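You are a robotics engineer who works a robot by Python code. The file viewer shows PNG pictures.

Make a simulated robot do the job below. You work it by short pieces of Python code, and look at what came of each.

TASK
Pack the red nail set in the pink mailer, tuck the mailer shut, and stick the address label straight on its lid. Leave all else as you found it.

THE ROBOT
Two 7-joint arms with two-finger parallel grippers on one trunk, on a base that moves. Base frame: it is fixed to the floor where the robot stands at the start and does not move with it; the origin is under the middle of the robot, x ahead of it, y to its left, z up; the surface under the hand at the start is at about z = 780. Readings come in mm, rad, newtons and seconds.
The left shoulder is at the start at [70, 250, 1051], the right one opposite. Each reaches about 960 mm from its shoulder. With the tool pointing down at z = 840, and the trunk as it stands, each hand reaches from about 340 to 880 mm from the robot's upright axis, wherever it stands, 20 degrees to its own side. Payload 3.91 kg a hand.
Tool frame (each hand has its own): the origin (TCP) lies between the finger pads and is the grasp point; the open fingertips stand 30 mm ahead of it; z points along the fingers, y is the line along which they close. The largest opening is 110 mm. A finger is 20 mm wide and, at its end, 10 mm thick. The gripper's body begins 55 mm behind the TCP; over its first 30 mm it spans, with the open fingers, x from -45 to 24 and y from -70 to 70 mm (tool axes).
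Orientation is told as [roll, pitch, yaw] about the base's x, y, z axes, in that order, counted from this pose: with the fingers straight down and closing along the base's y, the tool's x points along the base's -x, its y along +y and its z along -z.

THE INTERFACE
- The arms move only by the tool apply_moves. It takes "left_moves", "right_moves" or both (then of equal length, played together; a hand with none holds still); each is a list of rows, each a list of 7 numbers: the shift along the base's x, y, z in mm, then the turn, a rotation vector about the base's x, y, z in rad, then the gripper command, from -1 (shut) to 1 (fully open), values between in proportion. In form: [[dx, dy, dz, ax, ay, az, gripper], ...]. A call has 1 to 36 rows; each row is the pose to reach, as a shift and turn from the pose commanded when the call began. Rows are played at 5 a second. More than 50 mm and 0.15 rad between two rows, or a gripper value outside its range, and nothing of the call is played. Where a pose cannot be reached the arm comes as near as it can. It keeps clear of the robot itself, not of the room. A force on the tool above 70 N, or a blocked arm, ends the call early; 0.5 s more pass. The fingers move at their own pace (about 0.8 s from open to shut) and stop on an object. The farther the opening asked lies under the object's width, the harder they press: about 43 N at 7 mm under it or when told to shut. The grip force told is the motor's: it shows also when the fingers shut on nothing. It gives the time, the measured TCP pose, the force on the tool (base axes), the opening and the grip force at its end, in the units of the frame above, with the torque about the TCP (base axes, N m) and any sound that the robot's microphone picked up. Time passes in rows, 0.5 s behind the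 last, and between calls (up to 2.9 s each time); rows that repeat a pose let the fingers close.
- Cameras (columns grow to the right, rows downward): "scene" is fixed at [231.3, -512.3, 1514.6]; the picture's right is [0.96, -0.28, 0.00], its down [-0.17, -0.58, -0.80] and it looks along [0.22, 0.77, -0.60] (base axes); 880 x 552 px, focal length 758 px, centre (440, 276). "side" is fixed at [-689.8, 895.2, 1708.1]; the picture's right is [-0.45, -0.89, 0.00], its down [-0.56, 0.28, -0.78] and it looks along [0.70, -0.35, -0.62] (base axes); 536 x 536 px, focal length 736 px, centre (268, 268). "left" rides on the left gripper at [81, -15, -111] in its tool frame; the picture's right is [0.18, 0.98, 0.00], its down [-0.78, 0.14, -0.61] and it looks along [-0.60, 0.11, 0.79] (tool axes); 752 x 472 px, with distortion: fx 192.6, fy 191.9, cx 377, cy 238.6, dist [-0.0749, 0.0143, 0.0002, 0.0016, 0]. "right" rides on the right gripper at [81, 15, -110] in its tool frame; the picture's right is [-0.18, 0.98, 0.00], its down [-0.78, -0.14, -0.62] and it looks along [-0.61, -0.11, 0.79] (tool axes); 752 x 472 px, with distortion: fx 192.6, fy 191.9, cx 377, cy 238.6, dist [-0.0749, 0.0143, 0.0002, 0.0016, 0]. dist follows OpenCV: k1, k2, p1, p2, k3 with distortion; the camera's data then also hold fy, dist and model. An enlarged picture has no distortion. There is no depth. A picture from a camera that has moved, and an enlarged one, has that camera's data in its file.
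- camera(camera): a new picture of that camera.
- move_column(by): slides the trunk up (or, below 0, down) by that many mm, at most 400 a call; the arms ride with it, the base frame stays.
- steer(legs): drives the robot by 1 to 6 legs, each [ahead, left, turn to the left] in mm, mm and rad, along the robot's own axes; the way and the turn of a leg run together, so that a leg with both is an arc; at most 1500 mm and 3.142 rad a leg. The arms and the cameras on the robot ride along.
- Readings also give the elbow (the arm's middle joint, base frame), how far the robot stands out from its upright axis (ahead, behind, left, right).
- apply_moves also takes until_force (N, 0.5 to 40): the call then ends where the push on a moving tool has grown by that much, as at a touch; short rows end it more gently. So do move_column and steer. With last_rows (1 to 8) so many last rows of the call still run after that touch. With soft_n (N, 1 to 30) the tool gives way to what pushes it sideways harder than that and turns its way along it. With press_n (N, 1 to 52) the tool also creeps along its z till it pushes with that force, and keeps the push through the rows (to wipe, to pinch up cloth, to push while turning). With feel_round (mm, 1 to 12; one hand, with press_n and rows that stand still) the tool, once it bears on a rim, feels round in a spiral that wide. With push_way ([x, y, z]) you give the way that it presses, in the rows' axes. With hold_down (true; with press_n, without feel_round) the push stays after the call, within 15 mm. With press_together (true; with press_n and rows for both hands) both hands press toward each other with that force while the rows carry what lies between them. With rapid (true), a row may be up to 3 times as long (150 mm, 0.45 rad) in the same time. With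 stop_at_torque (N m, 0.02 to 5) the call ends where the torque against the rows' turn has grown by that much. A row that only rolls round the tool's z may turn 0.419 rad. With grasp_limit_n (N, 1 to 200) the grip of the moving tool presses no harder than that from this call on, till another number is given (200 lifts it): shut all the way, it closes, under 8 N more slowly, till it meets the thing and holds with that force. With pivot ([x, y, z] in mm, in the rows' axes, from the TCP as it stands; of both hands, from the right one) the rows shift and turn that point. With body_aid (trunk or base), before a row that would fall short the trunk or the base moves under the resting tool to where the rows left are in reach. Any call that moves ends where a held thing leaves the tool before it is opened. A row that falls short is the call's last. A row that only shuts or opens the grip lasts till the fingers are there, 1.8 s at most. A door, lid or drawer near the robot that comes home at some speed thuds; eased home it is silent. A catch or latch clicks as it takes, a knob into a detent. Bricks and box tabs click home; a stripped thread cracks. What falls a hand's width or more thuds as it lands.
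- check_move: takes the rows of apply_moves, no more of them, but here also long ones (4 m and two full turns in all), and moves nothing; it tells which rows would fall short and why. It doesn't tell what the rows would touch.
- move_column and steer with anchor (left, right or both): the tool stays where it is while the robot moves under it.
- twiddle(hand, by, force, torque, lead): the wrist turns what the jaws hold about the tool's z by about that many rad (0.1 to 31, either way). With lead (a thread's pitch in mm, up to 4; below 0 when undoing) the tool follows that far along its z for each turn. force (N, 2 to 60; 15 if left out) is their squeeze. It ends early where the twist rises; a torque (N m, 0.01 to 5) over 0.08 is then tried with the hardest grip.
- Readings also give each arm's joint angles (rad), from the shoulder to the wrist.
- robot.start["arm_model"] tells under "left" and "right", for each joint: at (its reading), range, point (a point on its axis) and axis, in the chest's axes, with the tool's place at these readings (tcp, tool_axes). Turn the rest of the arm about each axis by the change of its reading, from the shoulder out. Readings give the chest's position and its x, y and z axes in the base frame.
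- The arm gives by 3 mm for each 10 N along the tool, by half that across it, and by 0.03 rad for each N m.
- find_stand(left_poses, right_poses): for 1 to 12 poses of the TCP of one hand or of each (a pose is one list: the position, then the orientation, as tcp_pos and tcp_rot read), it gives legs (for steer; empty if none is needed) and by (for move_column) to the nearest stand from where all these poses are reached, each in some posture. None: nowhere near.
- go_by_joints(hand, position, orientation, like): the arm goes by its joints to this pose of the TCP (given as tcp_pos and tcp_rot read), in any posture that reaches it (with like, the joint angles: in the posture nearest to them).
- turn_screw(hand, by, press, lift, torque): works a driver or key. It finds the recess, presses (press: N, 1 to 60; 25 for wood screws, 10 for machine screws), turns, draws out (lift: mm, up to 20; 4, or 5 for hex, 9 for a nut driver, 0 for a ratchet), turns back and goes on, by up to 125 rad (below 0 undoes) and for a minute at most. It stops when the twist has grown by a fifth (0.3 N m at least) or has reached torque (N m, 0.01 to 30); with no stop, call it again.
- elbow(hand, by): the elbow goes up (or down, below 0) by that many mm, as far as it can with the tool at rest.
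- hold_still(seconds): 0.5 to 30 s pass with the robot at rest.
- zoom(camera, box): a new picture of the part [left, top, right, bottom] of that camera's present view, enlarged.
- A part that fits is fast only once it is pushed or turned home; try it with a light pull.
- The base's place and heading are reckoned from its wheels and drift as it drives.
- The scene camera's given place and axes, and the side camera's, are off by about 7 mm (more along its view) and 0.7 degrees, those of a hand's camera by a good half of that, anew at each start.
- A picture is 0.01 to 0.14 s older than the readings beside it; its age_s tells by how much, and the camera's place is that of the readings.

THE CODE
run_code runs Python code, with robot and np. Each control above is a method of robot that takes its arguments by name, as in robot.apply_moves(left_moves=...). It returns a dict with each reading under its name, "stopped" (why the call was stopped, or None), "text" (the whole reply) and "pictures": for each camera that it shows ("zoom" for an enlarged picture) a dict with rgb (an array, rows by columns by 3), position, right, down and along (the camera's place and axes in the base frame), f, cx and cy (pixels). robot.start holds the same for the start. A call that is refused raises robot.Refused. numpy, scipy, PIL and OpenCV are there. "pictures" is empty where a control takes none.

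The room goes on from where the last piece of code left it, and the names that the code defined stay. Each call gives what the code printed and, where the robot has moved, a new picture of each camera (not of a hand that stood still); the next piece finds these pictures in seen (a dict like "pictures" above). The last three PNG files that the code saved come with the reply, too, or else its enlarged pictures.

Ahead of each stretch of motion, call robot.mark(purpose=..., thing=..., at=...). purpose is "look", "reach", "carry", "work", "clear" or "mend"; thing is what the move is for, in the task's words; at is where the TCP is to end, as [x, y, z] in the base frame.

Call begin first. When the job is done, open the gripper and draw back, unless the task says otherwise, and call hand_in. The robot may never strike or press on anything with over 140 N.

Request:
begin()

```text
The code runs in /workdir/runs/start0.
time_s: 0.0
left_tcp_pos: [409.4, 418.6, 1031.9]
left_tcp_rot: [0.001, 0.0, 0.001]
left_contact_force: [0.6, 0.3, 0.1]
left_moment: [0.02, 0.02, 0.0]
left_grip_width: 109.9
left_gripper_force: 0.1
left_joint angles: [1.58, 1.393, -1.054, 2.119, 1.864, -2.011, 0.792]
left_elbow: [158.3, 640.9, 1061.0]
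right_tcp_pos: [647.6, -38.2, 999.3]
right_tcp_rot: [-0.001, 0.002, 0.002]
right_contact_force: [-0.2, -0.5, 0.2]
right_moment: [0.02, 0.0, -0.03]
right_grip_width: 109.9
right_gripper_force: 0.2
right_joint angles: [1.658, 0.286, -1.33, 1.351, -1.548, 1.847, -2.063]
right_elbow: [457.4, -344.3, 1087.2]
trunk travel left (down, up): [-486.0, 454.0]
robot x, y, heading: [-0.1, 4.7, 0.002]
stands out: [700.0, 290.0, 719.0, 422.0]
chest position: [3.3, 0.6, 1050.6]
chest axes: [[1.0, 0.0, -0.0036], [0.0, 1.0, -0.0015], [0.0036, 0.0015, 1.0]]
at 0 s; pictures: scene, right, left, side
```

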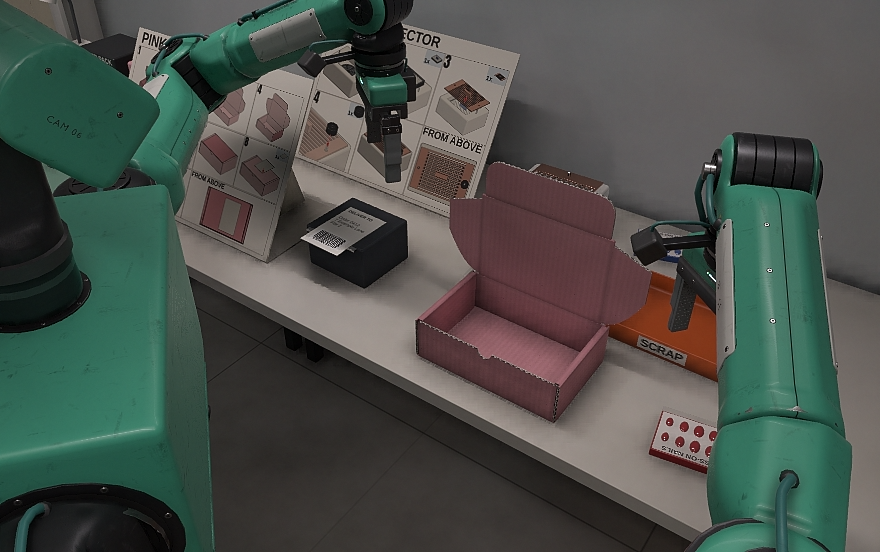

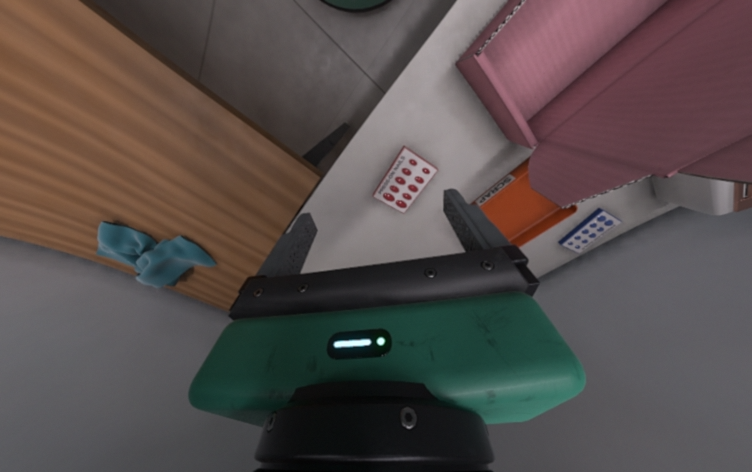

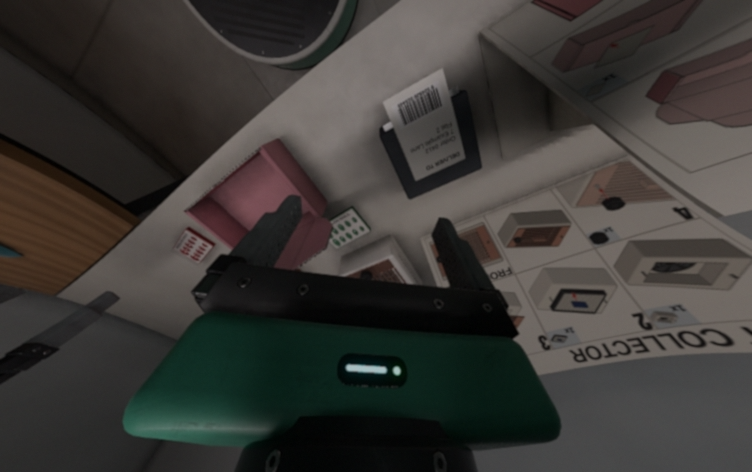

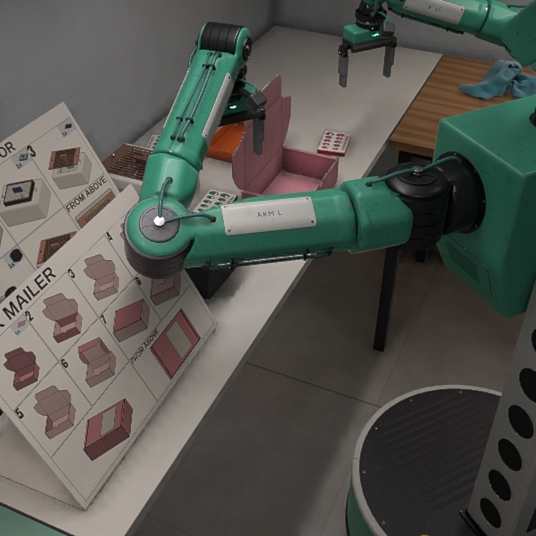

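```python
from PIL import Image
import cv2
def save(p,name):
    Image.fromarray(p['rgb']).save(name)
def Z(cam,box,name):
    r=robot.zoom(camera=cam,box=box)
    p=r['pictures']['zoom']
    save(p,name)
    return p
z1=Z('scene',[390,140,690,440],'z1.png')
z2=Z('side',[0,220,240,520],'z2.png')
z3=Z('scene',[150,60,330,270],'z3.png')
print(z1['rgb'].shape, {k:v for k,v in z1.items() if k!='rgb'})
print(robot.start.keys())
print(robot.start['arm_model'])
```

```text
(552, 880, 3) {'position': array([ 231.3, -512.3, 1514.6]), 'right': array([ 0.9604, -0.2787,  0.    ]), 'down': array([-0.1678, -0.5781, -0.7985]), 'along': array([ 0.2226,  0.7669, -0.602 ]), 'f': 1395.3, 'cx': 256.0, 'cy': 250.2, 'age_s': 0.036}
dict_keys(['stopped', 'text', 'time_s', 'left_tcp_pos', 'left_tcp_rot', 'left_contact_force', 'left_moment', 'left_grip_width', 'left_gripper_force', 'left_joint angles', 'left_elbow', 'right_tcp_pos', 'right_tcp_rot', 'right_contact_force', 'right_moment', 'right_grip_width', 'right_gripper_force', 'right_joint angles', 'right_elbow', 'trunk travel left (down, up)', 'robot x, y, heading', 'stands out', 'chest position', 'chest axes', 'pictures', 'arm_model'])
{'left': {'at': [1.57935, 1.39312, -1.05348, 2.11953, 1.86314, -2.01097, 0.79308], 'range': [[-1.15192, 2.96706], [-0.40143, 2.56563], [-2.56563, 2.56563], [0.03491, 2.51327], [-2.86234, 2.86234], [-2.00713, 2.00713], [-3.00197, 3.00197]], 'point': [[66.2, 172.8, 0.8], [66.2, 248.4, 0.9], [87.4, 366.6, 1.4], [153.9, 639.1, 12.5], [240.6, 577.8, 68.6], [399.7, 415.5, 176.4], [400.1, 415.7, 121.4]], 'axis': [[0.0, -1.0, -0.0015], [-0.0122, -0.0015, 0.9999], [-0.1767, -0.9842, -0.0036], [0.4973, -0.0861, -0.8633], [-0.6324, 0.6452, -0.4287], [-0.712, -0.7021, -0.0062], [-0.0064, -0.0024, 1.0]], 'slides': [False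, False, False, False, False, False, False], 'tcp': [401.0, 416.0, -13.6], 'tool_axes': [[-1.0, -0.0007, -0.0064], [-0.0007, 1.0, 0.0024], [0.0064, 0.0024, -1.0]]}, 'right': {'at': [1.65806, 0.28554, -1.32994, 1.35071, -1.54741, 1.84603, -2.06333], 'range': [[-1.15192, 2.96706], [-0.40143, 2.56563], [-2.56563, 2.56563], [0.03491, 2.51327], [-2.86234, 2.86234], [-2.00713, 2.00713], [-3.00197, 3.00197]], 'point': [[66.2, -176.0, 0.3], [66.2, -251.6, 0.2], [180.8, -285.4, 10.6], [453.4, -345.7, 40.2], [524.6, -254.9, 73.4], [638.7, -41.7, 142.9], [639.1, -41.6, 88.0]], 'axis': [[0.0, -1.0, -0.0015], [0.0908, 0.0015, -0.9959], [0.9555, -0.2818, 0.0867], [-0.1551, -0.2303, 0.9607], [0.4534, 0.8474, 0.2764], [-0.8811, 0.4729, -0.0046], [0.0063, 0.002, -1.0]], 'slides': [False, False, False, False, False, False, False], 'tcp': [639.9, -41.3, -47.0], 'tool_axes': [[-1.0, 0.0, -0.0063], [0.0, 1.0, 0.002], [0.0063, 0.002, -1.0]]}}
at 0 s; pictures: z1.png, z2.png, z3.png
```

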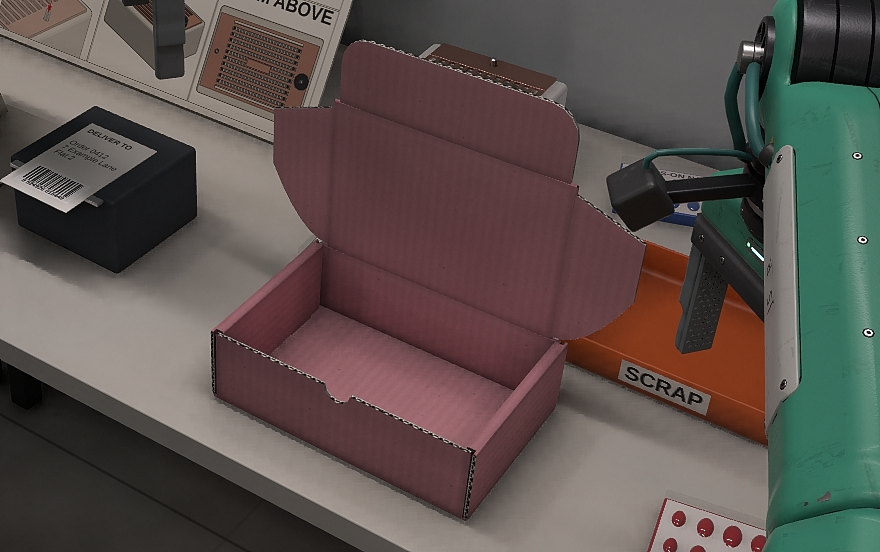

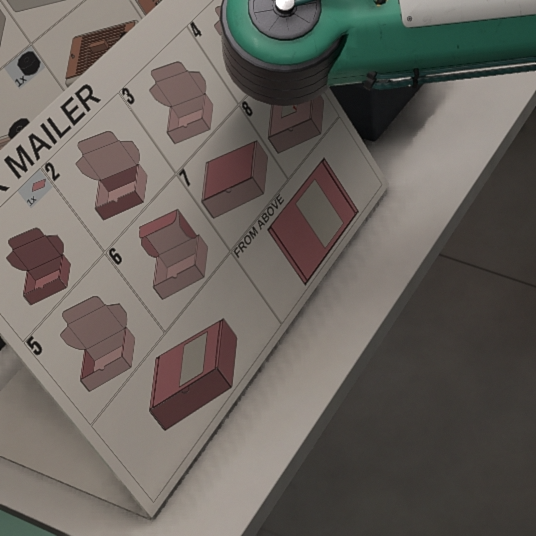

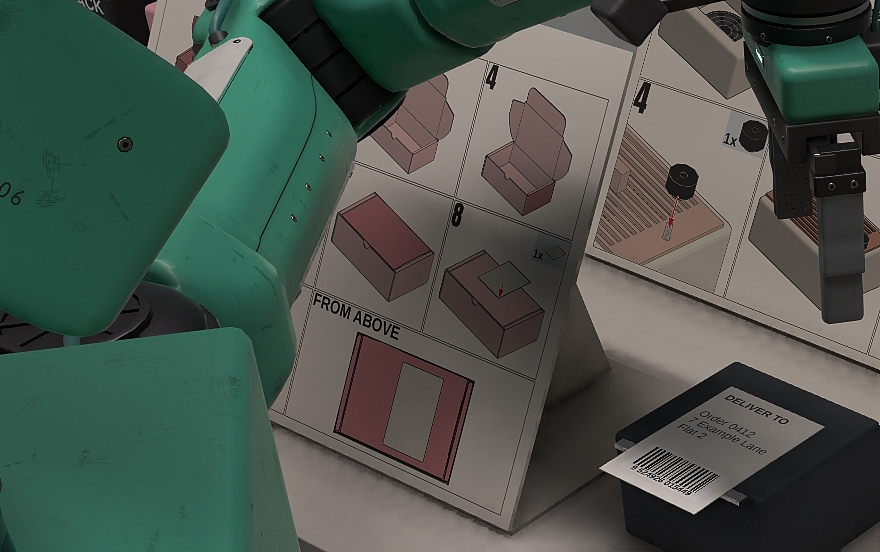

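```python
z1=Z('side',[0,270,100,370],'z1.png')
z2=Z('side',[20,320,140,440],'z2.png')
z3=Z('side',[50,380,150,480],'z3.png')
```

```text
at 0 s; pictures: z1.png, z2.png, z3.png
```

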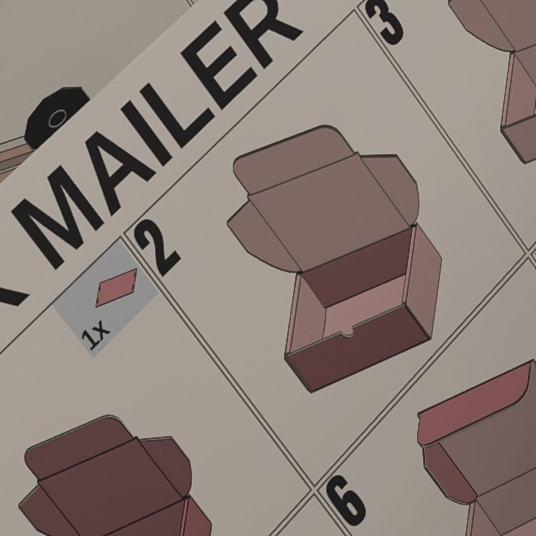

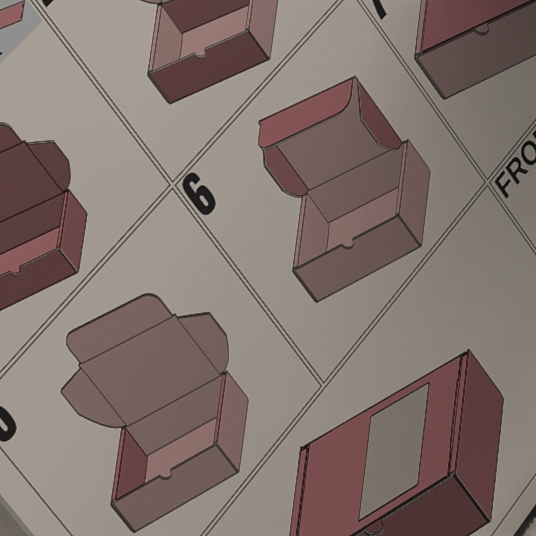

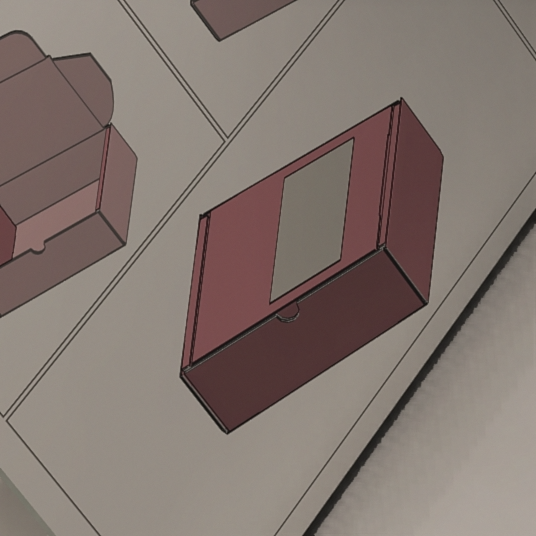

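```python
z1=Z('scene',[185,75,305,255],'z1.png')
z2=Z('scene',[285,185,425,295],'z2.png')
z3=Z('side',[215,65,365,215],'z3.png')
```

```text
at 0 s; pictures: z1.png, z2.png, z3.png
```

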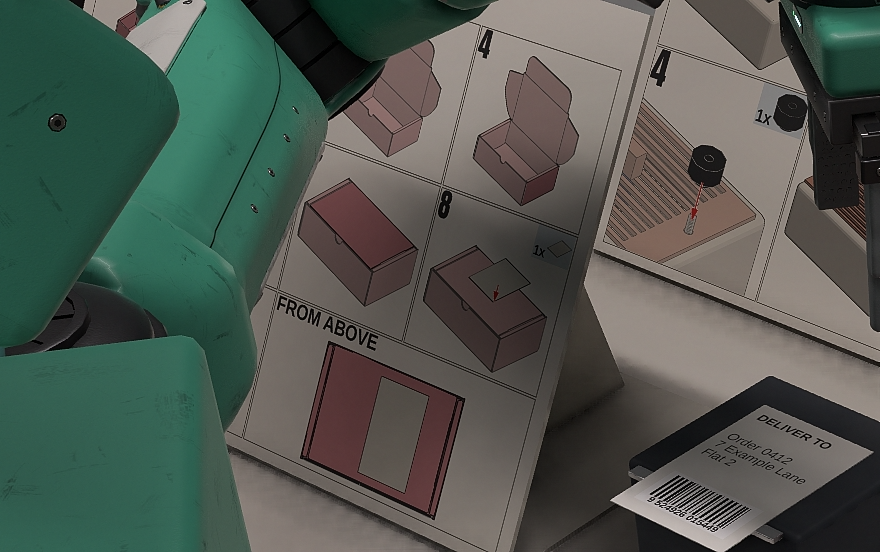

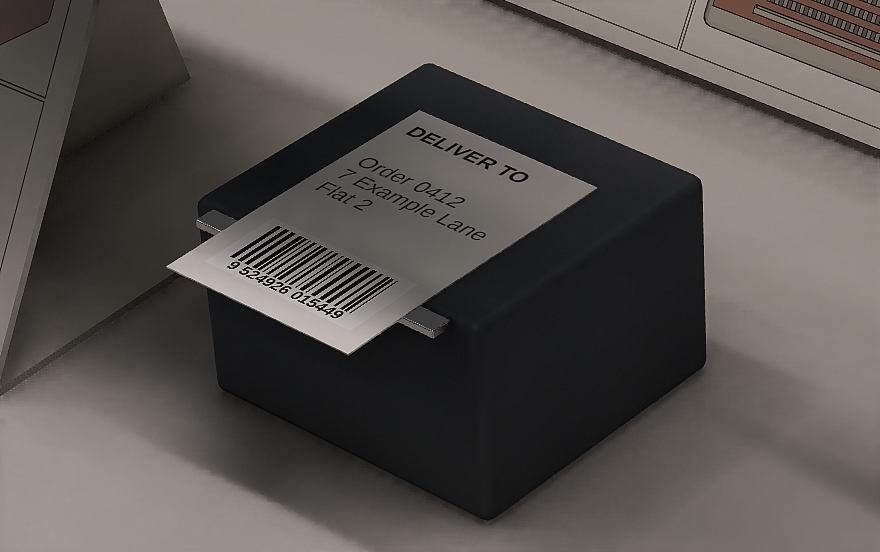

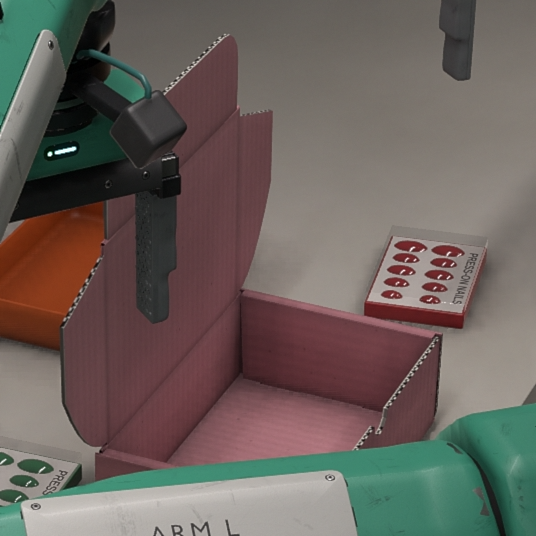

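```python
A=Z('scene',[405,255,565,430],'z1.png')
B=Z('scene',[520,280,680,430],'z2.png')
C=Z('scene',[440,150,660,310],'z3.png')
for p in (A,B,C): print({k:v for k,v in p.items() if k in('f','cx','cy')})
S=z3
print({k:v for k,v in S.items() if k!='rgb'})
```

```text
{'f': 2391.9, 'cx': 298.1, 'cy': 66.2}
{'f': 2790.6, 'cx': -148.8, 'cy': -14.7}
{'f': 2616.1, 'cx': 60.5, 'cy': 434.7}
{'position': array([-689.8,  895.2, 1708.1]), 'right': array([-0.4531, -0.8915,  0.    ]), 'down': array([-0.5567,  0.2829, -0.7811]), 'along': array([ 0.6963, -0.3539, -0.6244]), 'f': 2631.1, 'cx': 189.4, 'cy': 725.4, 'age_s': 0.026}
at 0 s; pictures: z1.png, z2.png, z3.png
```

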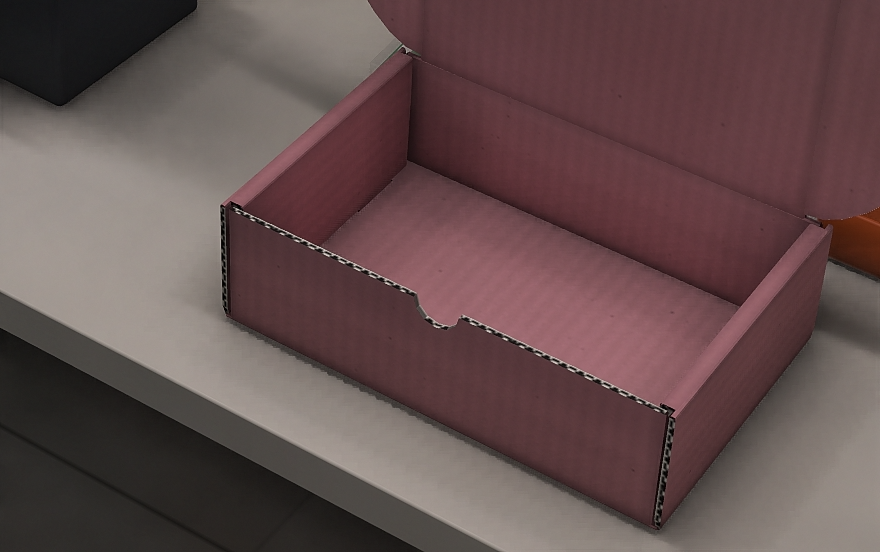

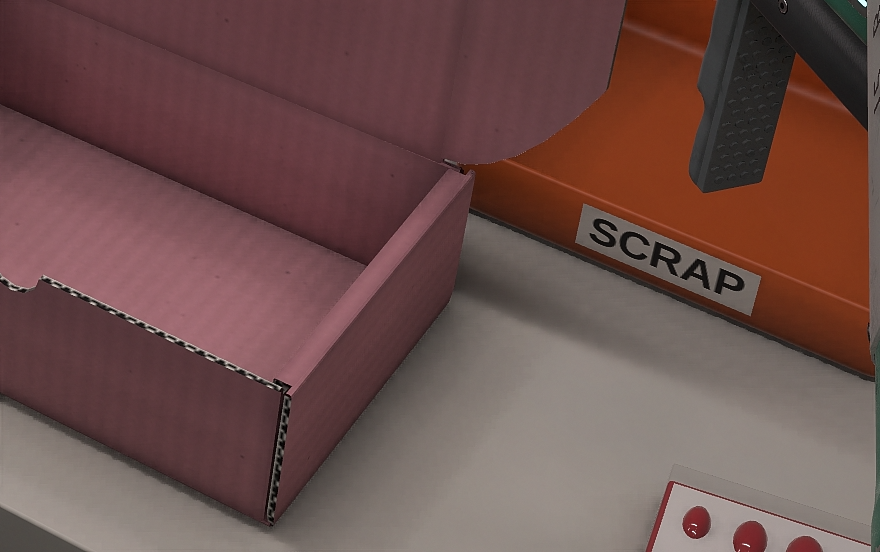

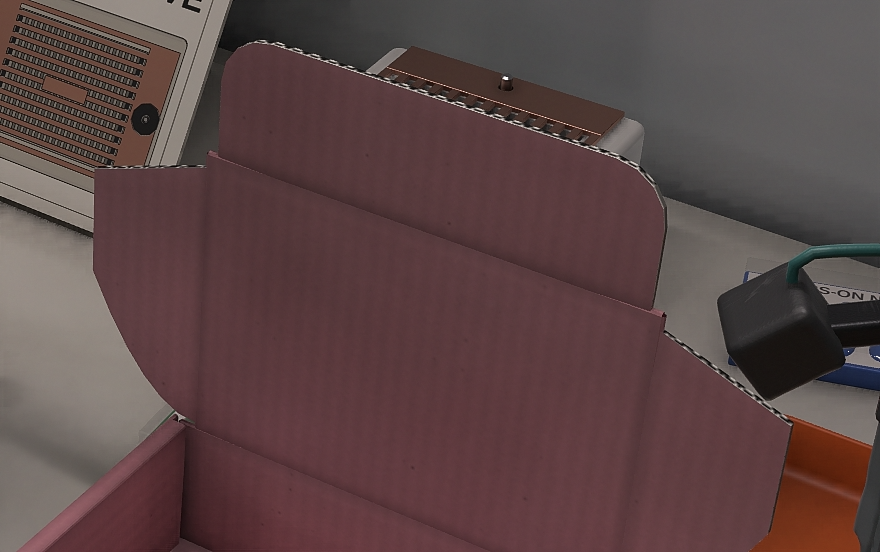

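```python
def ray(p,u,v):
    if 'dist' in p and p['dist'] is not None:
        K=np.array([[p['f'],0,p['cx']],[0,p.get('fy',p['f']),p['cy']],[0,0,1]])
        x,y=cv2.undistortPointsIter(np.array([[[u,v]]],float),K,np.array(p['dist'],float),None,None,(cv2.TERM_CRITERIA_COUNT|cv2.TERM_CRITERIA_EPS,100,1e-8))[0,0]
    else:
        x=(u-p['cx'])/p['f']; y=(v-p['cy'])/p['f']
    d=np.array(p['along'])+x*np.array(p['right'])+y*np.array(p['down'])
    return np.array(p['position'],float),d/np.linalg.norm(d)
def onz(p,u,v,z):
    o,d=ray(p,u,v); return o+d*(z-o[2])/d[2]
def tri(*obs):
    M=np.zeros((3,3));b=np.zeros(3);R=[]
    for p,u,v in obs:
        o,d=ray(p,u,v);P=np.eye(3)-np.outer(d,d);M+=P;b+=P@o;R.append((o,P))
    X=np.linalg.solve(M,b)
    return X,[round(float(np.linalg.norm(P@(X-o))),1) for o,P in R]
def proj(p,X):
    X=np.atleast_2d(np.array(X,float))-np.array(p['position'])
    c=np.stack([X@np.array(p['right']),X@np.array(p['down']),X@np.array(p['along'])],1)
    if 'dist' in p and p['dist'] is not None:
        K=np.array([[p['f'],0,p['cx']],[0,p.get('fy',p['f']),p['cy']],[0,0,1]])
        return cv2.projectPoints(c,np.zeros(3),np.zeros(3),K,np.array(p['dist'],float))[0][:,0]
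    return np.stack([p['cx']+p['f']*c[:,0]/c[:,2],p['cy']+p['f']*c[:,1]/c[:,2]],1)
np.set_printoptions(precision=1,suppress=True)
for n,uv in dict(FLb=(227,317),FRb=(659,529),BRb=(811,338),inBL=(407,160)).items():
    print(n,onz(A,*uv,780))
print('FRtop',tri((A,674,416),(S,440,335)))
print('BRtop',tri((A,830,226),(S,245,290)))
print('lidR top',tri((C,664,315),(S,239,108)))
print('wingR tip',tri((C,792,424),(S,272,111)))
print('wingL tip',tri((C,95,169),(S,63,325)))
print('lidL top',tri((C,210,152),(S,104,240)))
print('BLtop',tri((A,403,50),(S,97,452)))
R0=Z('right',[350,0,690,260],'z1.png')
L0=Z('left',[160,120,380,280],'z2.png')
L1=Z('left',[360,50,510,210],'z3.png')
```

```text
FLb [420.3 253.2 780. ]
FRb [556.6  82.9 780. ]
BRb [665.5 167.9 780. ]
inBL [532.6 336.2 780. ]
FRtop (array([555.7,  81.1, 847. ]), [0.3, 0.3])
BRtop (array([663.9, 166. , 847.5]), [0.0, 0.0])
lidR top (array([657.6, 175.4, 981.5]), [0.3, 0.3])
wingR tip (array([690.8, 133.3, 956. ]), [0.6, 0.6])
wingL tip (array([502.2, 369. , 956.7]), [0.7, 0.7])
lidL top (array([536.5, 326.4, 983.5]), [0.7, 0.7])
BLtop (array([529.5, 337.4, 847.1]), [0.8, 0.8])
at 0 s; pictures: z1.png, z2.png, z3.png
```

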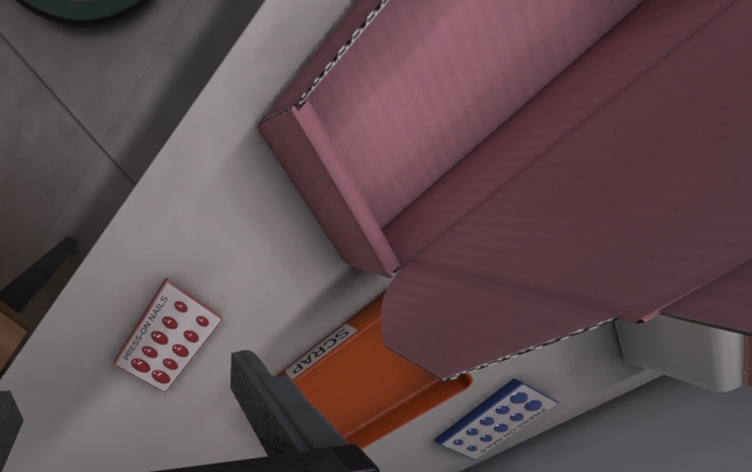

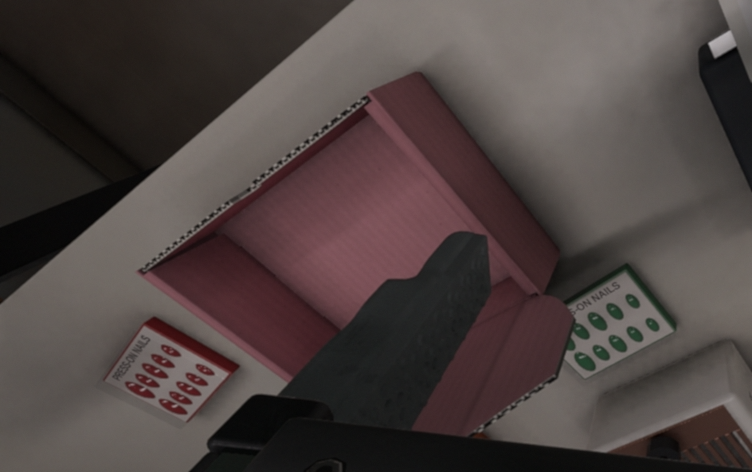

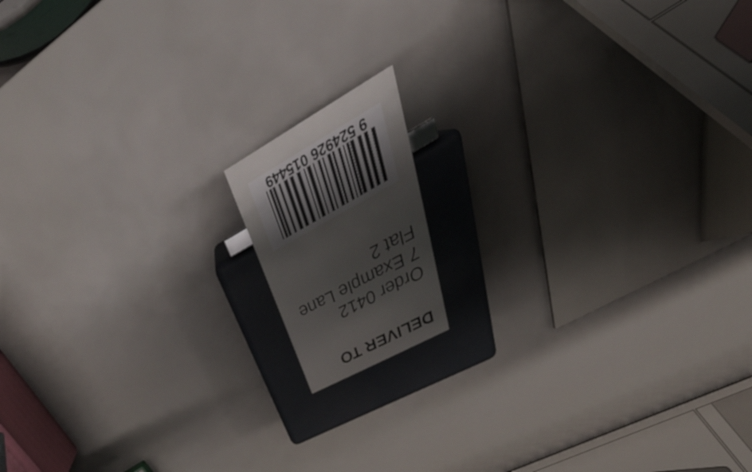

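```python
LB=Z('scene',[285,185,425,295],'z1.png')
print('label')
lab={}
for n,a,b in [('nearL',(166,266),(392,65)),('nearR',(350,354),(224,171)),('farR',(597,187),(312,393)),('farL',(418,111),(449,329))]:
    lab[n]=tri((LB,*a),(L1,*b)); print(n,lab[n])
print('block farR top',tri((LB,701,180),(L1,294,443)))
print('block farL top',tri((LB,428,63),(L1,496,355)))
print('block nearR bottom',onz(LB,488,521,780),'nearL bottom',onz(LB,219,388,780),'farR bottom',onz(LB,706,370,780))
print('bar R', tri((LB,436,331),(L1,224,241)), 'bar L', tri((LB,196,219),(L1,435,118)))
print('box')
print('FRtop',tri((A,674,416),(S,440,335),(R0,293,108),(L0,138,271)))
print('FRtop',tri((R0,293,108),(L0,138,271)))
print('FRbot',tri((A,659,529),(R0,258,125)))
print('BRtop',tri((A,830,226),(R0,392,277)))
print('FLtop',tri((A,221,205),(L0,371,91)))
print('FLbot',tri((A,227,317),(L0,420,71)))
print('wingR tip',tri((C,792,424),(R0,444,379)))
N1=Z('right',[365,135,450,220],'z1.png')
N2=Z('side',[305,115,365,170],'z2.png')
N3=Z('scene',[635,395,735,485],'z3.png')
```

```text
label
nearL (array([290.9, 470.7, 863.5]), [3.4, 3.4])
nearR (array([336.6, 412. , 860.8]), [3.7, 3.7])
farR (array([427.9, 482.4, 857.8]), [3.7, 3.7])
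farL (array([381.6, 542.5, 858.9]), [4.0, 4.0])
block farR top (array([461.8, 482.3, 853.9]), [3.7, 3.7])
block farL top (array([390.7, 575.8, 855.8]), [4.5, 4.5])
block nearR bottom [379.6 424.4 780. ] nearL bottom [309.1 518.8 780. ] farR bottom [465.2 484.  780. ]
bar R (array([363.3, 417.4, 859.7]), [3.9, 3.9]) bar L (array([303.2, 494.9, 863. ]), [3.7, 3.7])
box
FRtop (array([552.1,  80.4, 848.7]), [2.8, 2.7, 3.7, 0.5])
FRtop (array([549.8,  80.3, 849. ]), [1.5, 1.5])
FRbot (array([550.7,  77.3, 790. ]), [2.7, 2.7])
BRtop (array([651.1, 151.3, 865. ]), [3.1, 3.1])
FLtop (array([415.7, 249.6, 848.5]), [2.4, 2.4])
FLbot (array([416.9, 248.1, 784.4]), [2.2, 2.2])
wingR tip (array([ 644.1,   76.6, 1007.1]), [5.0, 5.0])
at 0 s; pictures: z1.png, z2.png, z3.png
```

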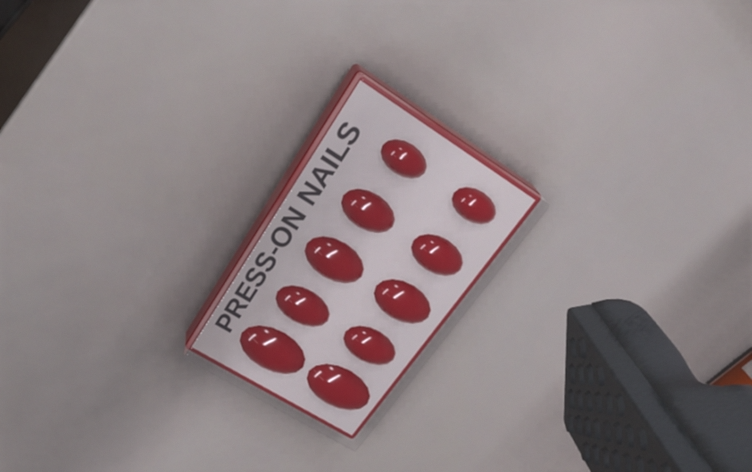

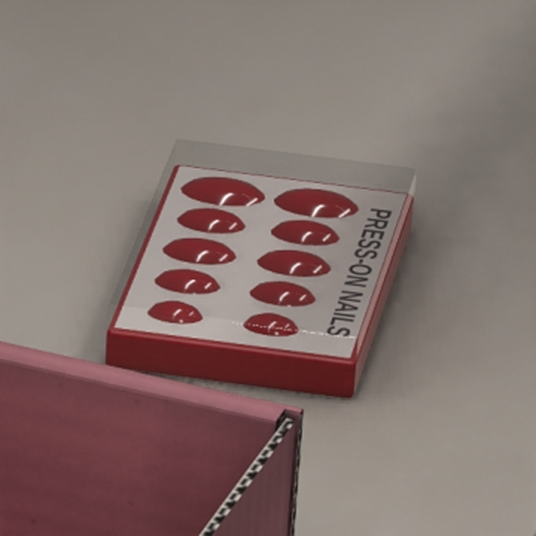

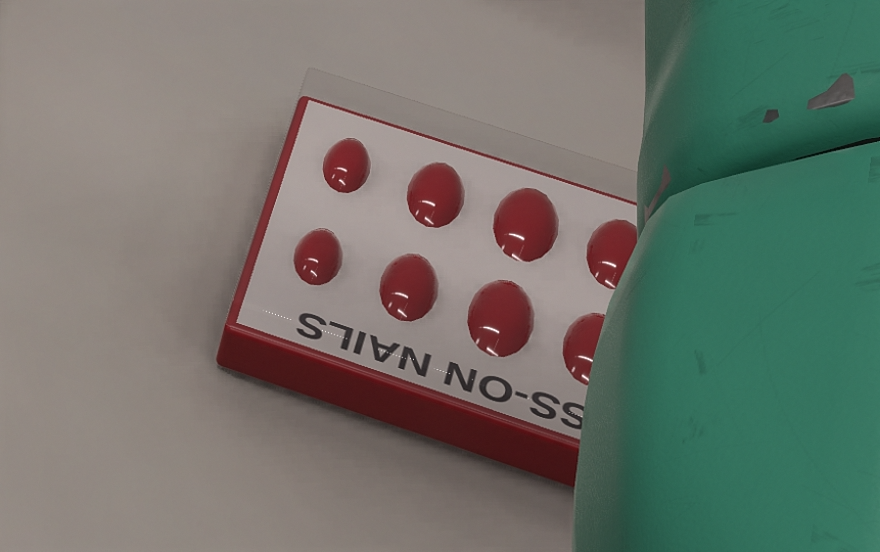

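```python
print('near-left top',tri((N1,357,69),(N2,356,362),(N3,227,323)))
print('far-left top',tri((N1,541,197),(N2,107,330),(N3,302,96)))
print('far-right top',tri((N1,353,438),(N2,175,165)))
print('near-right top',tri((N1,188,348),(N2,413,195)))
for uv in [(357,69),(541,197),(353,438),(188,348)]: print(onz(N1,*uv,796))
for uv in [(356,362),(107,330),(175,165),(413,195)]: print(onz(N2,*uv,796))
print('nl bottom',tri((N2,353,397),(N3,217,364)),'nl top',tri((N2,356,362),(N3,227,323)))
F1=Z('scene',[355,100,445,190],'z1.png')
F2=Z('scene',[630,250,720,340],'z2.png')
F3=Z('side',[320,10,410,100],'z3.png')
```

```text
near-left top (array([642.8,   3.3, 796. ]), [4.6, 2.5, 3.6])
far-left top (array([689.2,  55. , 794.4]), [5.0, 3.8, 3.6])
far-right top (array([757.1,  -6.3, 799.6]), [3.0, 3.0])
near-right top (array([711.5, -56.8, 800.8]), [1.4, 1.4])
[638.2   4.2 796. ]
[683.3  55.3 796. ]
[756.6  -8.  796. ]
[712.7 -58.4 796. ]
[646.2   3.6 796. ]
[692.7  56.1 796. ]
[766.9  -9.3 796. ]
[720.4 -61.2 796. ]
nl bottom (array([647.1,   2.2, 783. ]), [1.3, 1.3]) nl top (array([647. ,   2.4, 794.5]), [0.8, 0.8])
at 0 s; pictures: z1.png, z2.png, z3.png
```

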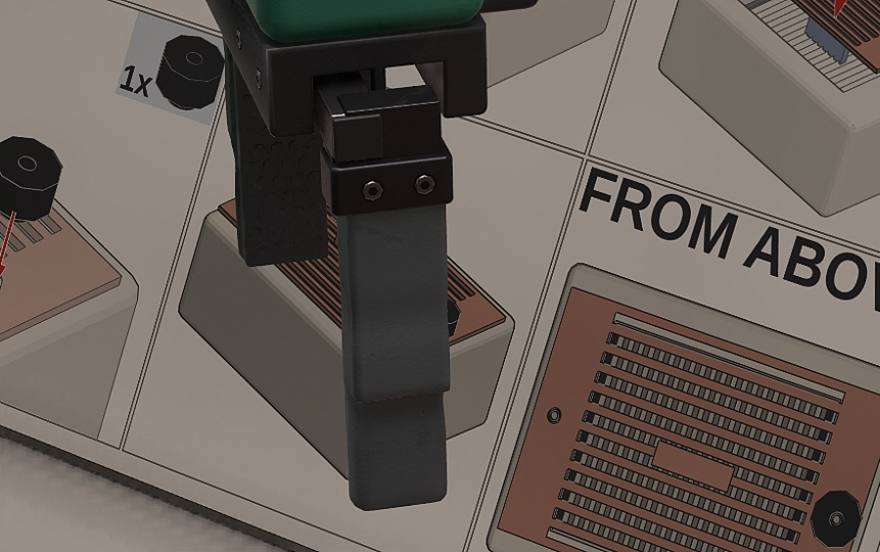

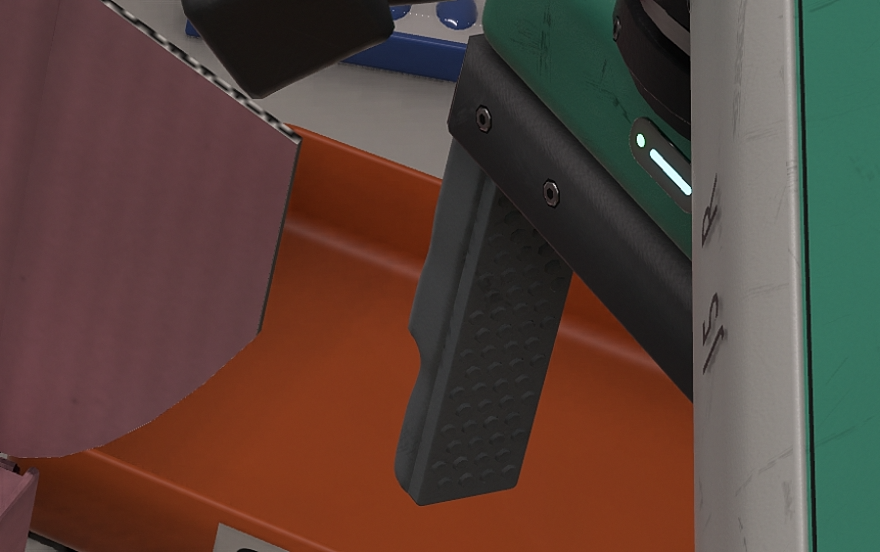

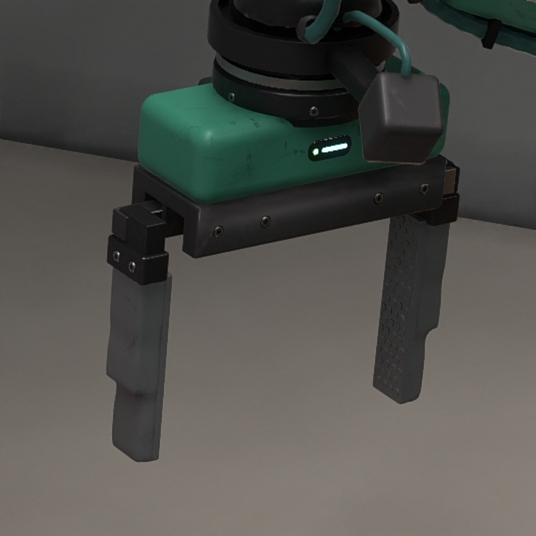

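```python
from scipy.spatial.transform import Rotation as Rot
from scipy.optimize import least_squares
st=robot.start
RT0=np.diag([-1.,1,-1])
def Rtool(rpy): return Rot.from_euler('xyz',rpy).as_matrix()@RT0
def toolpt(s,h,p): return np.array(s[h+'_tcp_pos'])+Rtool(s[h+'_tcp_rot'])@np.array(p,float)
for p in (A,B,C,LB,N3,F1,F2): p['cam']='scene'
for p in (S,N2,F3): p['cam']='side'
for p in (R0,N1): p['cam']='right'
for p in (L0,L1): p['cam']='left'
known=[(F2,421,505,toolpt(st,'right',[10,55,30])),(F2,517,488,toolpt(st,'right',[-10,55,30])),
(F3,374,386,toolpt(st,'right',[-10,-55,30])),(F3,403,403,toolpt(st,'right',[10,-55,30])),
(F1,246,267,toolpt(st,'left',[10,55,30])),(F1,327,258,toolpt(st,'left',[-10,55,30])),
(S,136,308,toolpt(st,'left',[-10,-55,30])),(S,154,322,toolpt(st,'left',[10,-55,30])),
(N1,568,308,toolpt(st,'right',[10,55,30])),(N1,565,422,toolpt(st,'right',[-10,55,30])),
(L0,488,238,toolpt(st,'left',[10,-55,30])),(L0,491,285,toolpt(st,'left',[-10,-55,30]))]
for p,u,v,X in known: print(p['cam'],(u,v),proj(p,X)[0])
G1=Z('right',[270,170,480,290],'z1.png');G1['cam']='right'
G2=Z('left',[260,180,480,290],'z2.png');G2['cam']='left'
```

```text
scene (421, 505) [367.3 506.2]
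scene (517, 488) [467.6 485.5]
side (374, 386) [368.7 401.7]
side (403, 403) [397.2 420.6]
scene (246, 267) [206.8 282.7]
scene (327, 258) [289.5 271.8]
side (136, 308) [135.5 319.4]
side (154, 322) [152.2 336.5]
right (568, 308) [577.8 321.5]
right (565, 422) [573.  439.8]
left (488, 238) [511.2 228.6]
left (491, 285) [513.4 286.8]
at 0 s; pictures: z1.png, z2.png
```

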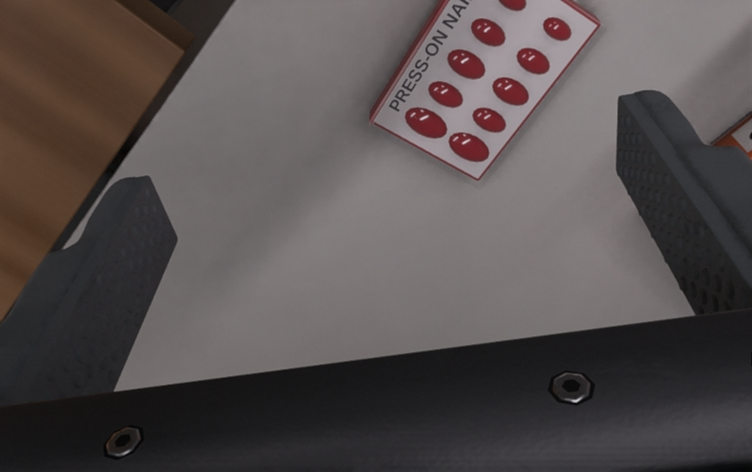

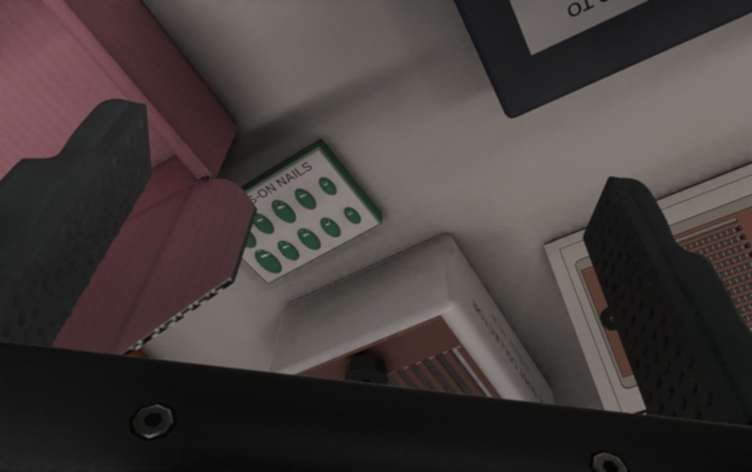

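```python
known+=[(G1,148,177,toolpt(st,'right',[10,-55,30])),(G1,178,239,toolpt(st,'right',[-10,-55,30])),
(G2,611,177,toolpt(st,'left',[10,55,30])),(G2,583,235,toolpt(st,'left',[-10,55,30]))]
ties={
'FRtop':[(A,674,416),(S,440,335),(R0,293,108),(L0,138,271)],
'FRbot':[(A,659,529),(R0,258,125)],
'BRtop':[(A,830,226),(R0,390,277)],
'FLtop':[(A,221,205),(L0,371,91)],
'FLbot':[(A,227,317),(L0,420,71)],
'wingRtip':[(C,792,424),(S,272,111),(R0,444,379)],
'wingLtip':[(C,95,169),(S,63,325),(L0,557,378)],
'lidRtop':[(C,664,315),(S,239,108),(R0,641,322)],
'lidLtop':[(C,210,152),(S,104,240)],
'lab_nL':[(LB,166,266),(L1,392,65)],'lab_nR':[(LB,350,354),(L1,224,171)],'lab_fR':[(LB,597,187),(L1,312,393)],'lab_fL':[(LB,418,111),(L1,449,329)],
'n_nl':[(N1,357,69),(N2,356,362),(N3,227,323)],'n_fl':[(N1,541,197),(N2,107,330),(N3,302,96)],
'n_fr':[(N1,353,438),(N2,175,165)],'n_nr':[(N1,188,348),(N2,413,195)],'n_nlb':[(N2,353,397),(N3,217,364)]}
onTable=['FRbot','FLbot','n_nlb']
cams=['scene','side','right','left']
CORR={c:np.zeros(6) for c in cams}
def corr(p,c=None,x=None):
    c=c or p['cam']; x=CORR[c] if x is None else x
    M=np.stack([p['right'],p['down'],p['along']],1).astype(float)
    M2=M@Rot.from_rotvec(x[3:]).as_matrix()
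    q=dict(p); q['position']=np.array(p['position'],float)+M@x[:3]; q['right'],q['down'],q['along']=M2.T
    return q
def bundle():
    global CORR,PT
    names=list(ties)
    X0=np.array([tri(*ties[n])[0] for n in names])
    def res(x):
        cc={c:x[6*i:6*i+6] for i,c in enumerate(cams)}
        X=x[24:].reshape(-1,3); r=[]
        for c in cams:
            s=1 if c in('scene','side') else .55
            r+=list(cc[c][:3]/(np.array([4,4,7])*s))+list(cc[c][3:]/(0.008*s))
        def e(p,u,v,P,sig):
            o,d=ray(corr(p,x=cc[p['cam']]),u,v); w=P-o; return list((w-d*(w@d))/sig)
        for p,u,v,P in known: r+=e(p,u,v,P,0.7)
        for n,P in zip(names,X):
            for p,u,v in ties[n]: r+=e(p,u,v,P,0.7)
            if n in onTable: r.append((P[2]-780)/2)
        return np.array(r)
    s=least_squares(res,np.r_[np.zeros(24),X0.ravel()],x_scale=np.r_[np.tile([1,1,1,.002,.002,.002],4),np.ones(X0.size)])
    CORR={c:s.x[6*i:6*i+6] for i,c in enumerate(cams)}
    PT=dict(zip(names,s.x[24:].reshape(-1,3)))
    for c in cams: print(c,CORR[c][:3],np.degrees(CORR[c][3:]).round(2).tolist())
    print('rms',np.sqrt(np.mean(s.fun**2)))
    for n in names: print(n,PT[n],tri(*[(corr(p),u,v) for p,u,v in ties[n]])[1])
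bundle()
```

```text
scene [-5.7  3.2  5.2] [0.08, -0.11, -0.42]
side [ 0.2  0.8 -1.1] [-0.25, 0.03, -0.44]
right [1.2 2.4 0. ] [0.16, 0.12, 0.22]
left [ 4.2 -1.5  5.2] [0.25, -0.03, 0.18]
rms 0.5326144041994441
FRtop [549.8  85.3 843.4] [0.6, 0.1, 0.6, 0.2]
FRbot [550.   85.5 779.9] [0.2, 0.2]
BRtop [659.  172.6 843.1] [0.5, 0.5]
FLtop [412.2 254.9 844. ] [0.2, 0.2]
FLbot [413.4 253.3 779.8] [0.1, 0.1]
wingRtip [684.  139.3 952.2] [0.4, 0.2, 0.2]
wingLtip [494.7 373.6 952.9] [0.9, 0.4, 0.6]
lidRtop [650.6 181.3 977.8] [0.3, 0.4, 0.3]
lidLtop [528.9 331.3 979.6] [0.6, 0.6]
lab_nL [287.  477.1 855.5] [0.2, 0.2]
lab_nR [333.1 417.  855. ] [0.1, 0.1]
lab_fR [423.3 485.6 855.4] [0.1, 0.1]
lab_fL [377.6 546.4 854.9] [0.1, 0.1]
n_nl [641.2   7.2 791.2] [0.3, 0.2, 0.3]
n_fl [687.6  59.4 789.8] [0.2, 0.5, 0.7]
n_fr [762.7  -5.7 789.7] [0.1, 0.1]
n_nr [717.  -57.5 790.2] [0.5, 0.5]
n_nlb [641.3   7.1 779.8] [0.2, 0.2]
at 0 s; pictures: none, as the robot has not moved
```

```python
def setbox(O,deg):
    global BO,BV,BW,BM,BH
    BH=np.radians(deg);BO=np.array([O[0],O[1],0.]);BV=np.array([np.cos(BH),np.sin(BH),0]);BW=np.array([-np.sin(BH),np.cos(BH),0]);BM=np.stack([BV,BW,[0,0,1]],1)
setbox((481.3,169.8),38.9)
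def W(a,b,z): return BO+BM@np.array([a,b,z],float)
def Bx(X): return (np.array(X)-BO)@BM
for n in PT: print(n,Bx(PT[n]))
def ona(p,u,v,a):
    o,d=ray(p,u,v); t=(a-Bx(o)[0])/(d@BV); return Bx(o+t*d)
def onb(p,u,v,b):
    o,d=ray(p,u,v); t=(b-Bx(o)[1])/(d@BW); return Bx(o+t*d)
cC,cA,cB=corr(C),corr(A),corr(B)
print('lid outline on a=137.5')
for uv in [(185,418),(170,407),(150,382),(120,325),(94,270),(95,169),(206,167),(210,152),(219,158),(220,90),(256,42),(612,154),(665,215),(652,309),(664,315),(664,332),(790,425),(770,535),(650,400),(630,540),(200,300),(430,232),(300,470)]:
    print(uv,ona(cC,*uv,137.5))
for uv in [(445,160),(462,164),(480,164),(510,157),(550,138),(580,115),(608,90)]: print('B',uv,ona(cB,*uv,137.5))
print('wall top')
for uv in [(674,416),(660,408),(662,402),(813,225),(830,226),(412,57),(403,50),(242,207),(221,205),(416,293),(462,317)]: print(uv,Bx(onz(cA,*uv,843.5)))
sc=dict(st['pictures']['scene']);sc['cam']='scene';cs=corr(sc)
print('table edge',Bx(onz(cA,0,291,780)),Bx(onz(cA,500,550,780)),Bx(onz(cs,190,265,780)))
print('tray near bottom',Bx(onz(cB,472,210,780)),Bx(onz(cB,870,378,780)))
cG2=corr(G2)
print('green',[Bx(onz(cG2,*uv,791)) for uv in [(320,146),(381,222),(268,282)]])
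print('device',[Bx(onz(cG2,*uv,780)) for uv in [(448,234),(287,303)]])
cLB=corr(LB);cL1=corr(L1)
print('bar',Bx(tri((cLB,436,331),(cL1,224,241))[0]),Bx(tri((cLB,196,219),(cL1,435,118))[0]),Bx(onz(cLB,436,331,854.5)),Bx(onz(cLB,196,219,854.5)))
print('block',[Bx(onz(cLB,*uv,780)) for uv in [(488,521),(219,388),(706,370)]])
print('card corner',Bx(onz(cs,266,262,780)),Bx(onz(cs,305,201,780)))
```

```text
FRtop [   0.2 -108.8  843.4]
FRbot [   0.5 -108.7  779.9]
BRtop [ 140.  -109.4  843.1]
FLtop [ -0.4 109.7 844. ]
FLbot [ -0.4 107.6 779.8]
wingRtip [ 138.6 -151.   952.2]
wingLtip [138.4 150.2 952.9]
lidRtop [139.  -97.4 977.8]
lidLtop [138.4  95.8 979.6]
lab_nL [ 41.8 361.1 855.5]
lab_nR [ 39.9 285.5 855. ]
lab_fR [153.2 282.2 855.4]
lab_fL [155.7 358.2 854.9]
n_nl [  22.4 -227.   791.2]
n_fl [  91.2 -215.5  789.8]
n_fr [ 108.8 -313.3  789.7]
n_nr [  40.7 -324.9  790.2]
n_nlb [  22.3 -227.1  779.8]
lid outline on a=137.5
(185, 418) [137.5 102.  846.5]
(170, 407) [137.5 109.7 849. ]
(150, 382) [137.5 120.2 857.7]
(120, 325) [137.5 136.2 880.7]
(94, 270) [137.5 149.9 903.3]
(95, 169) [137.5 150.1 952.5]
(206, 167) [137.5  97.1 972.2]
(210, 152) [137.5  95.5 979.6]
(219, 158) [137.5  91.3 978.3]
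(220, 90) [ 137.5   92.3 1008.4]
(256, 42) [ 137.5   77.4 1033.9]
(612, 154) [ 137.5  -69.5 1036.1]
(665, 215) [ 137.5  -92.3 1019.2]
(652, 309) [137.5 -93.4 979.8]
(664, 315) [137.5 -98.2 979.1]
(664, 332) [137.5 -99.3 972.1]
(790, 425) [ 137.5 -151.   952.6]
(770, 535) [ 137.5 -152.3  902.8]
(650, 400) [137.5 -98.5 941.3]
(630, 540) [ 137.5 -100.1  875.6]
(200, 300) [137.5  97.1 908.8]
(430, 232) [137.5  -2.7 978.9]
(300, 470) [137.5  44.9 844.2]
B (445, 160) [137.5 -99.1 845.7]
B (462, 164) [ 137.5 -105.7  847. ]
B (480, 164) [ 137.5 -112.3  850.4]
B (510, 157) [ 137.5 -122.7  858.8]
B (550, 138) [ 137.5 -135.6  874. ]
B (580, 115) [ 137.5 -144.4  888.8]
B (608, 90) [ 137.5 -152.1  903.7]
wall top
(674, 416) [   0.8 -108.4  843.5]
(660, 408) [   1.5 -101.9  843.5]
(662, 402) [   4.8 -101.   843.5]
(813, 225) [ 136.1 -102.9  843.5]
(830, 226) [ 139.7 -109.   843.5]
(412, 57) [137.  101.5 843.5]
(403, 50) [139.1 107.9 843.5]
(242, 207) [  4.1 102.  843.5]
(221, 205) [ -0.1 110.1 843.5]
(416, 293) [  1.7  11.5 843.5]
(462, 317) [  0.5 -11.6 843.5]
table edge [-46.4 200.9 780. ] [-46.5 -62.4 780. ] [-43.1 536.8 780. ]
tray near bottom [191.5 -94.4 780. ] [ 191.3 -253.5  780. ]
green [array([172.2, 148.1, 791. ]), array([239.3, 152.4, 791. ]), array([245.9,  55.6, 791. ])]
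device [array([277.2, 184. , 780. ]), array([276.7,  48.6, 780. ])]
bar [ 63.9 272.8 854.7] [ 66.7 372.4 855.1] [ 64.4 272.9 854.5] [ 67.3 373.1 854.5]
block [array([ 73.5, 265.6, 780. ]), array([ 76.9, 382.2, 780. ]), array([177.4, 259.2, 780. ])]
card corner [ 34.7 442.6 780. ] [212.3 523.3 780. ]
at 0 s; pictures: none, as the robot has not moved
```

```python
from scipy.spatial.transform import Slerp
from scipy.interpolate import PchipInterpolator
def rpy_of(R): return Rot.from_matrix(R@RT0.T).as_euler('xyz')
def Rax(axis,deg): return Rot.from_rotvec(np.array(axis,float)/np.linalg.norm(axis)*np.radians(deg)).as_matrix()
def Ryaw(deg): return Rax([0,0,1],deg)@RT0
def Rzx(z,x):
    z=BM@np.array(z,float);z/=np.linalg.norm(z);x=BM@np.array(x,float);x-=z*(x@z);x/=np.linalg.norm(x)
    return np.stack([x,np.cross(z,x),z],1)
def pose6(p,R): return [float(x) for x in p]+[float(x) for x in rpy_of(R)]
CMD={h:[np.array(st[h+'_tcp_pos'],float),Rtool(st[h+'_tcp_rot']),1.0] for h in('left','right')}
last=st
def gw(mm): return mm/55-1
def rows_of(h,poses):
    p0,R0_,g0=CMD[h]
    return [[float(x) for x in np.r_[p-p0,Rot.from_matrix(R@R0_.T).as_rotvec(),g]] for p,R,g in poses]
def chk(left=None,right=None):
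    kw={}
    if left: kw['left_moves']=rows_of('left',left)
    if right: kw['right_moves']=rows_of('right',right)
    try: print(robot.check_move(**kw)['text'])
    except robot.Refused as e: print('refused',e)
c,s=lambda d:np.cos(np.radians(d)),lambda d:np.sin(np.radians(d))
NC=np.mean([PT[k] for k in('n_nl','n_fl','n_fr','n_nr')],0);print(NC)
print('R nails'); chk(right=[(np.r_[NC[:2],880],Ryaw(49.2),1),(np.r_[NC[:2],813],Ryaw(49.2),1),(W(70,-200,900),Ryaw(45),1),(W(70,-10,900),Ryaw(38.9),1),(W(70,-10,816),Ryaw(38.9),1)])
print('L wing'); chk(left=[(W(160,200,1010),Ryaw(38.9),1),(W(160,200,930),Ryaw(38.9),1),(W(98,148,930),Ryaw(38.9),1)])
for nm,p,R in [('hold side',W(30,105,848),Rzx([s(40),0,-c(40)],[-1,0,0])),
               ('hold front A',W(1.5,70,850),Rzx([0,-s(45),-c(45)],[0,1,0])),
               ('label camL',W(29,323,855),Rzx([1,0,0],[0,1,0])),('label camR',W(29,323,855),Rzx([1,0,0],[0,-1,0])),
               ('place camL',W(0,-10,875),Rzx([c(15),0,-s(15)],[0,1,0])),('place camR',W(0,-10,875),Rzx([c(15),0,-s(15)],[0,-1,0]))]:
    print('L',nm); chk(left=[(p,R,1)])
```

```text
[702.1   0.8 790.2]
R nails
right hand would fall short: row 1, 2 (row 1: joint 7 at its end (1 is at the shoulder); short by 6.0 mm and 0.035 rad; another posture of the arm reaches the last pose; with body_aid the robot looks for a place from which the rows are in reach)
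L wing
every row is in reach
L hold side
every row is in reach
L hold front A
every row is in reach
L label camL
left hand would fall short: row 1 (row 1: joint 4, 6 at its end (1 is at the shoulder); short by 138.0 mm and 1.169 rad; the last pose is in reach with the trunk moved by 100.0 mm; with body_aid the robot looks for a place from which the rows are in reach)
L label camR
left hand would fall short: row 1 (row 1: joint 4 at its end (1 is at the shoulder); short by 137.0 mm and 1.641 rad; the last pose is in reach with the trunk moved by 100.0 mm; with body_aid the robot looks for a place from which the rows are in reach)
L place camL
every row is in reach
L place camR
left hand would fall short: row 1 (row 1: joint 4 at its end (1 is at the shoulder); short by 182.0 mm and 1.431 rad; another posture of the arm reaches the last pose; with body_aid the robot looks for a place from which the rows are in reach)
at 0 s; pictures: scene, side
```

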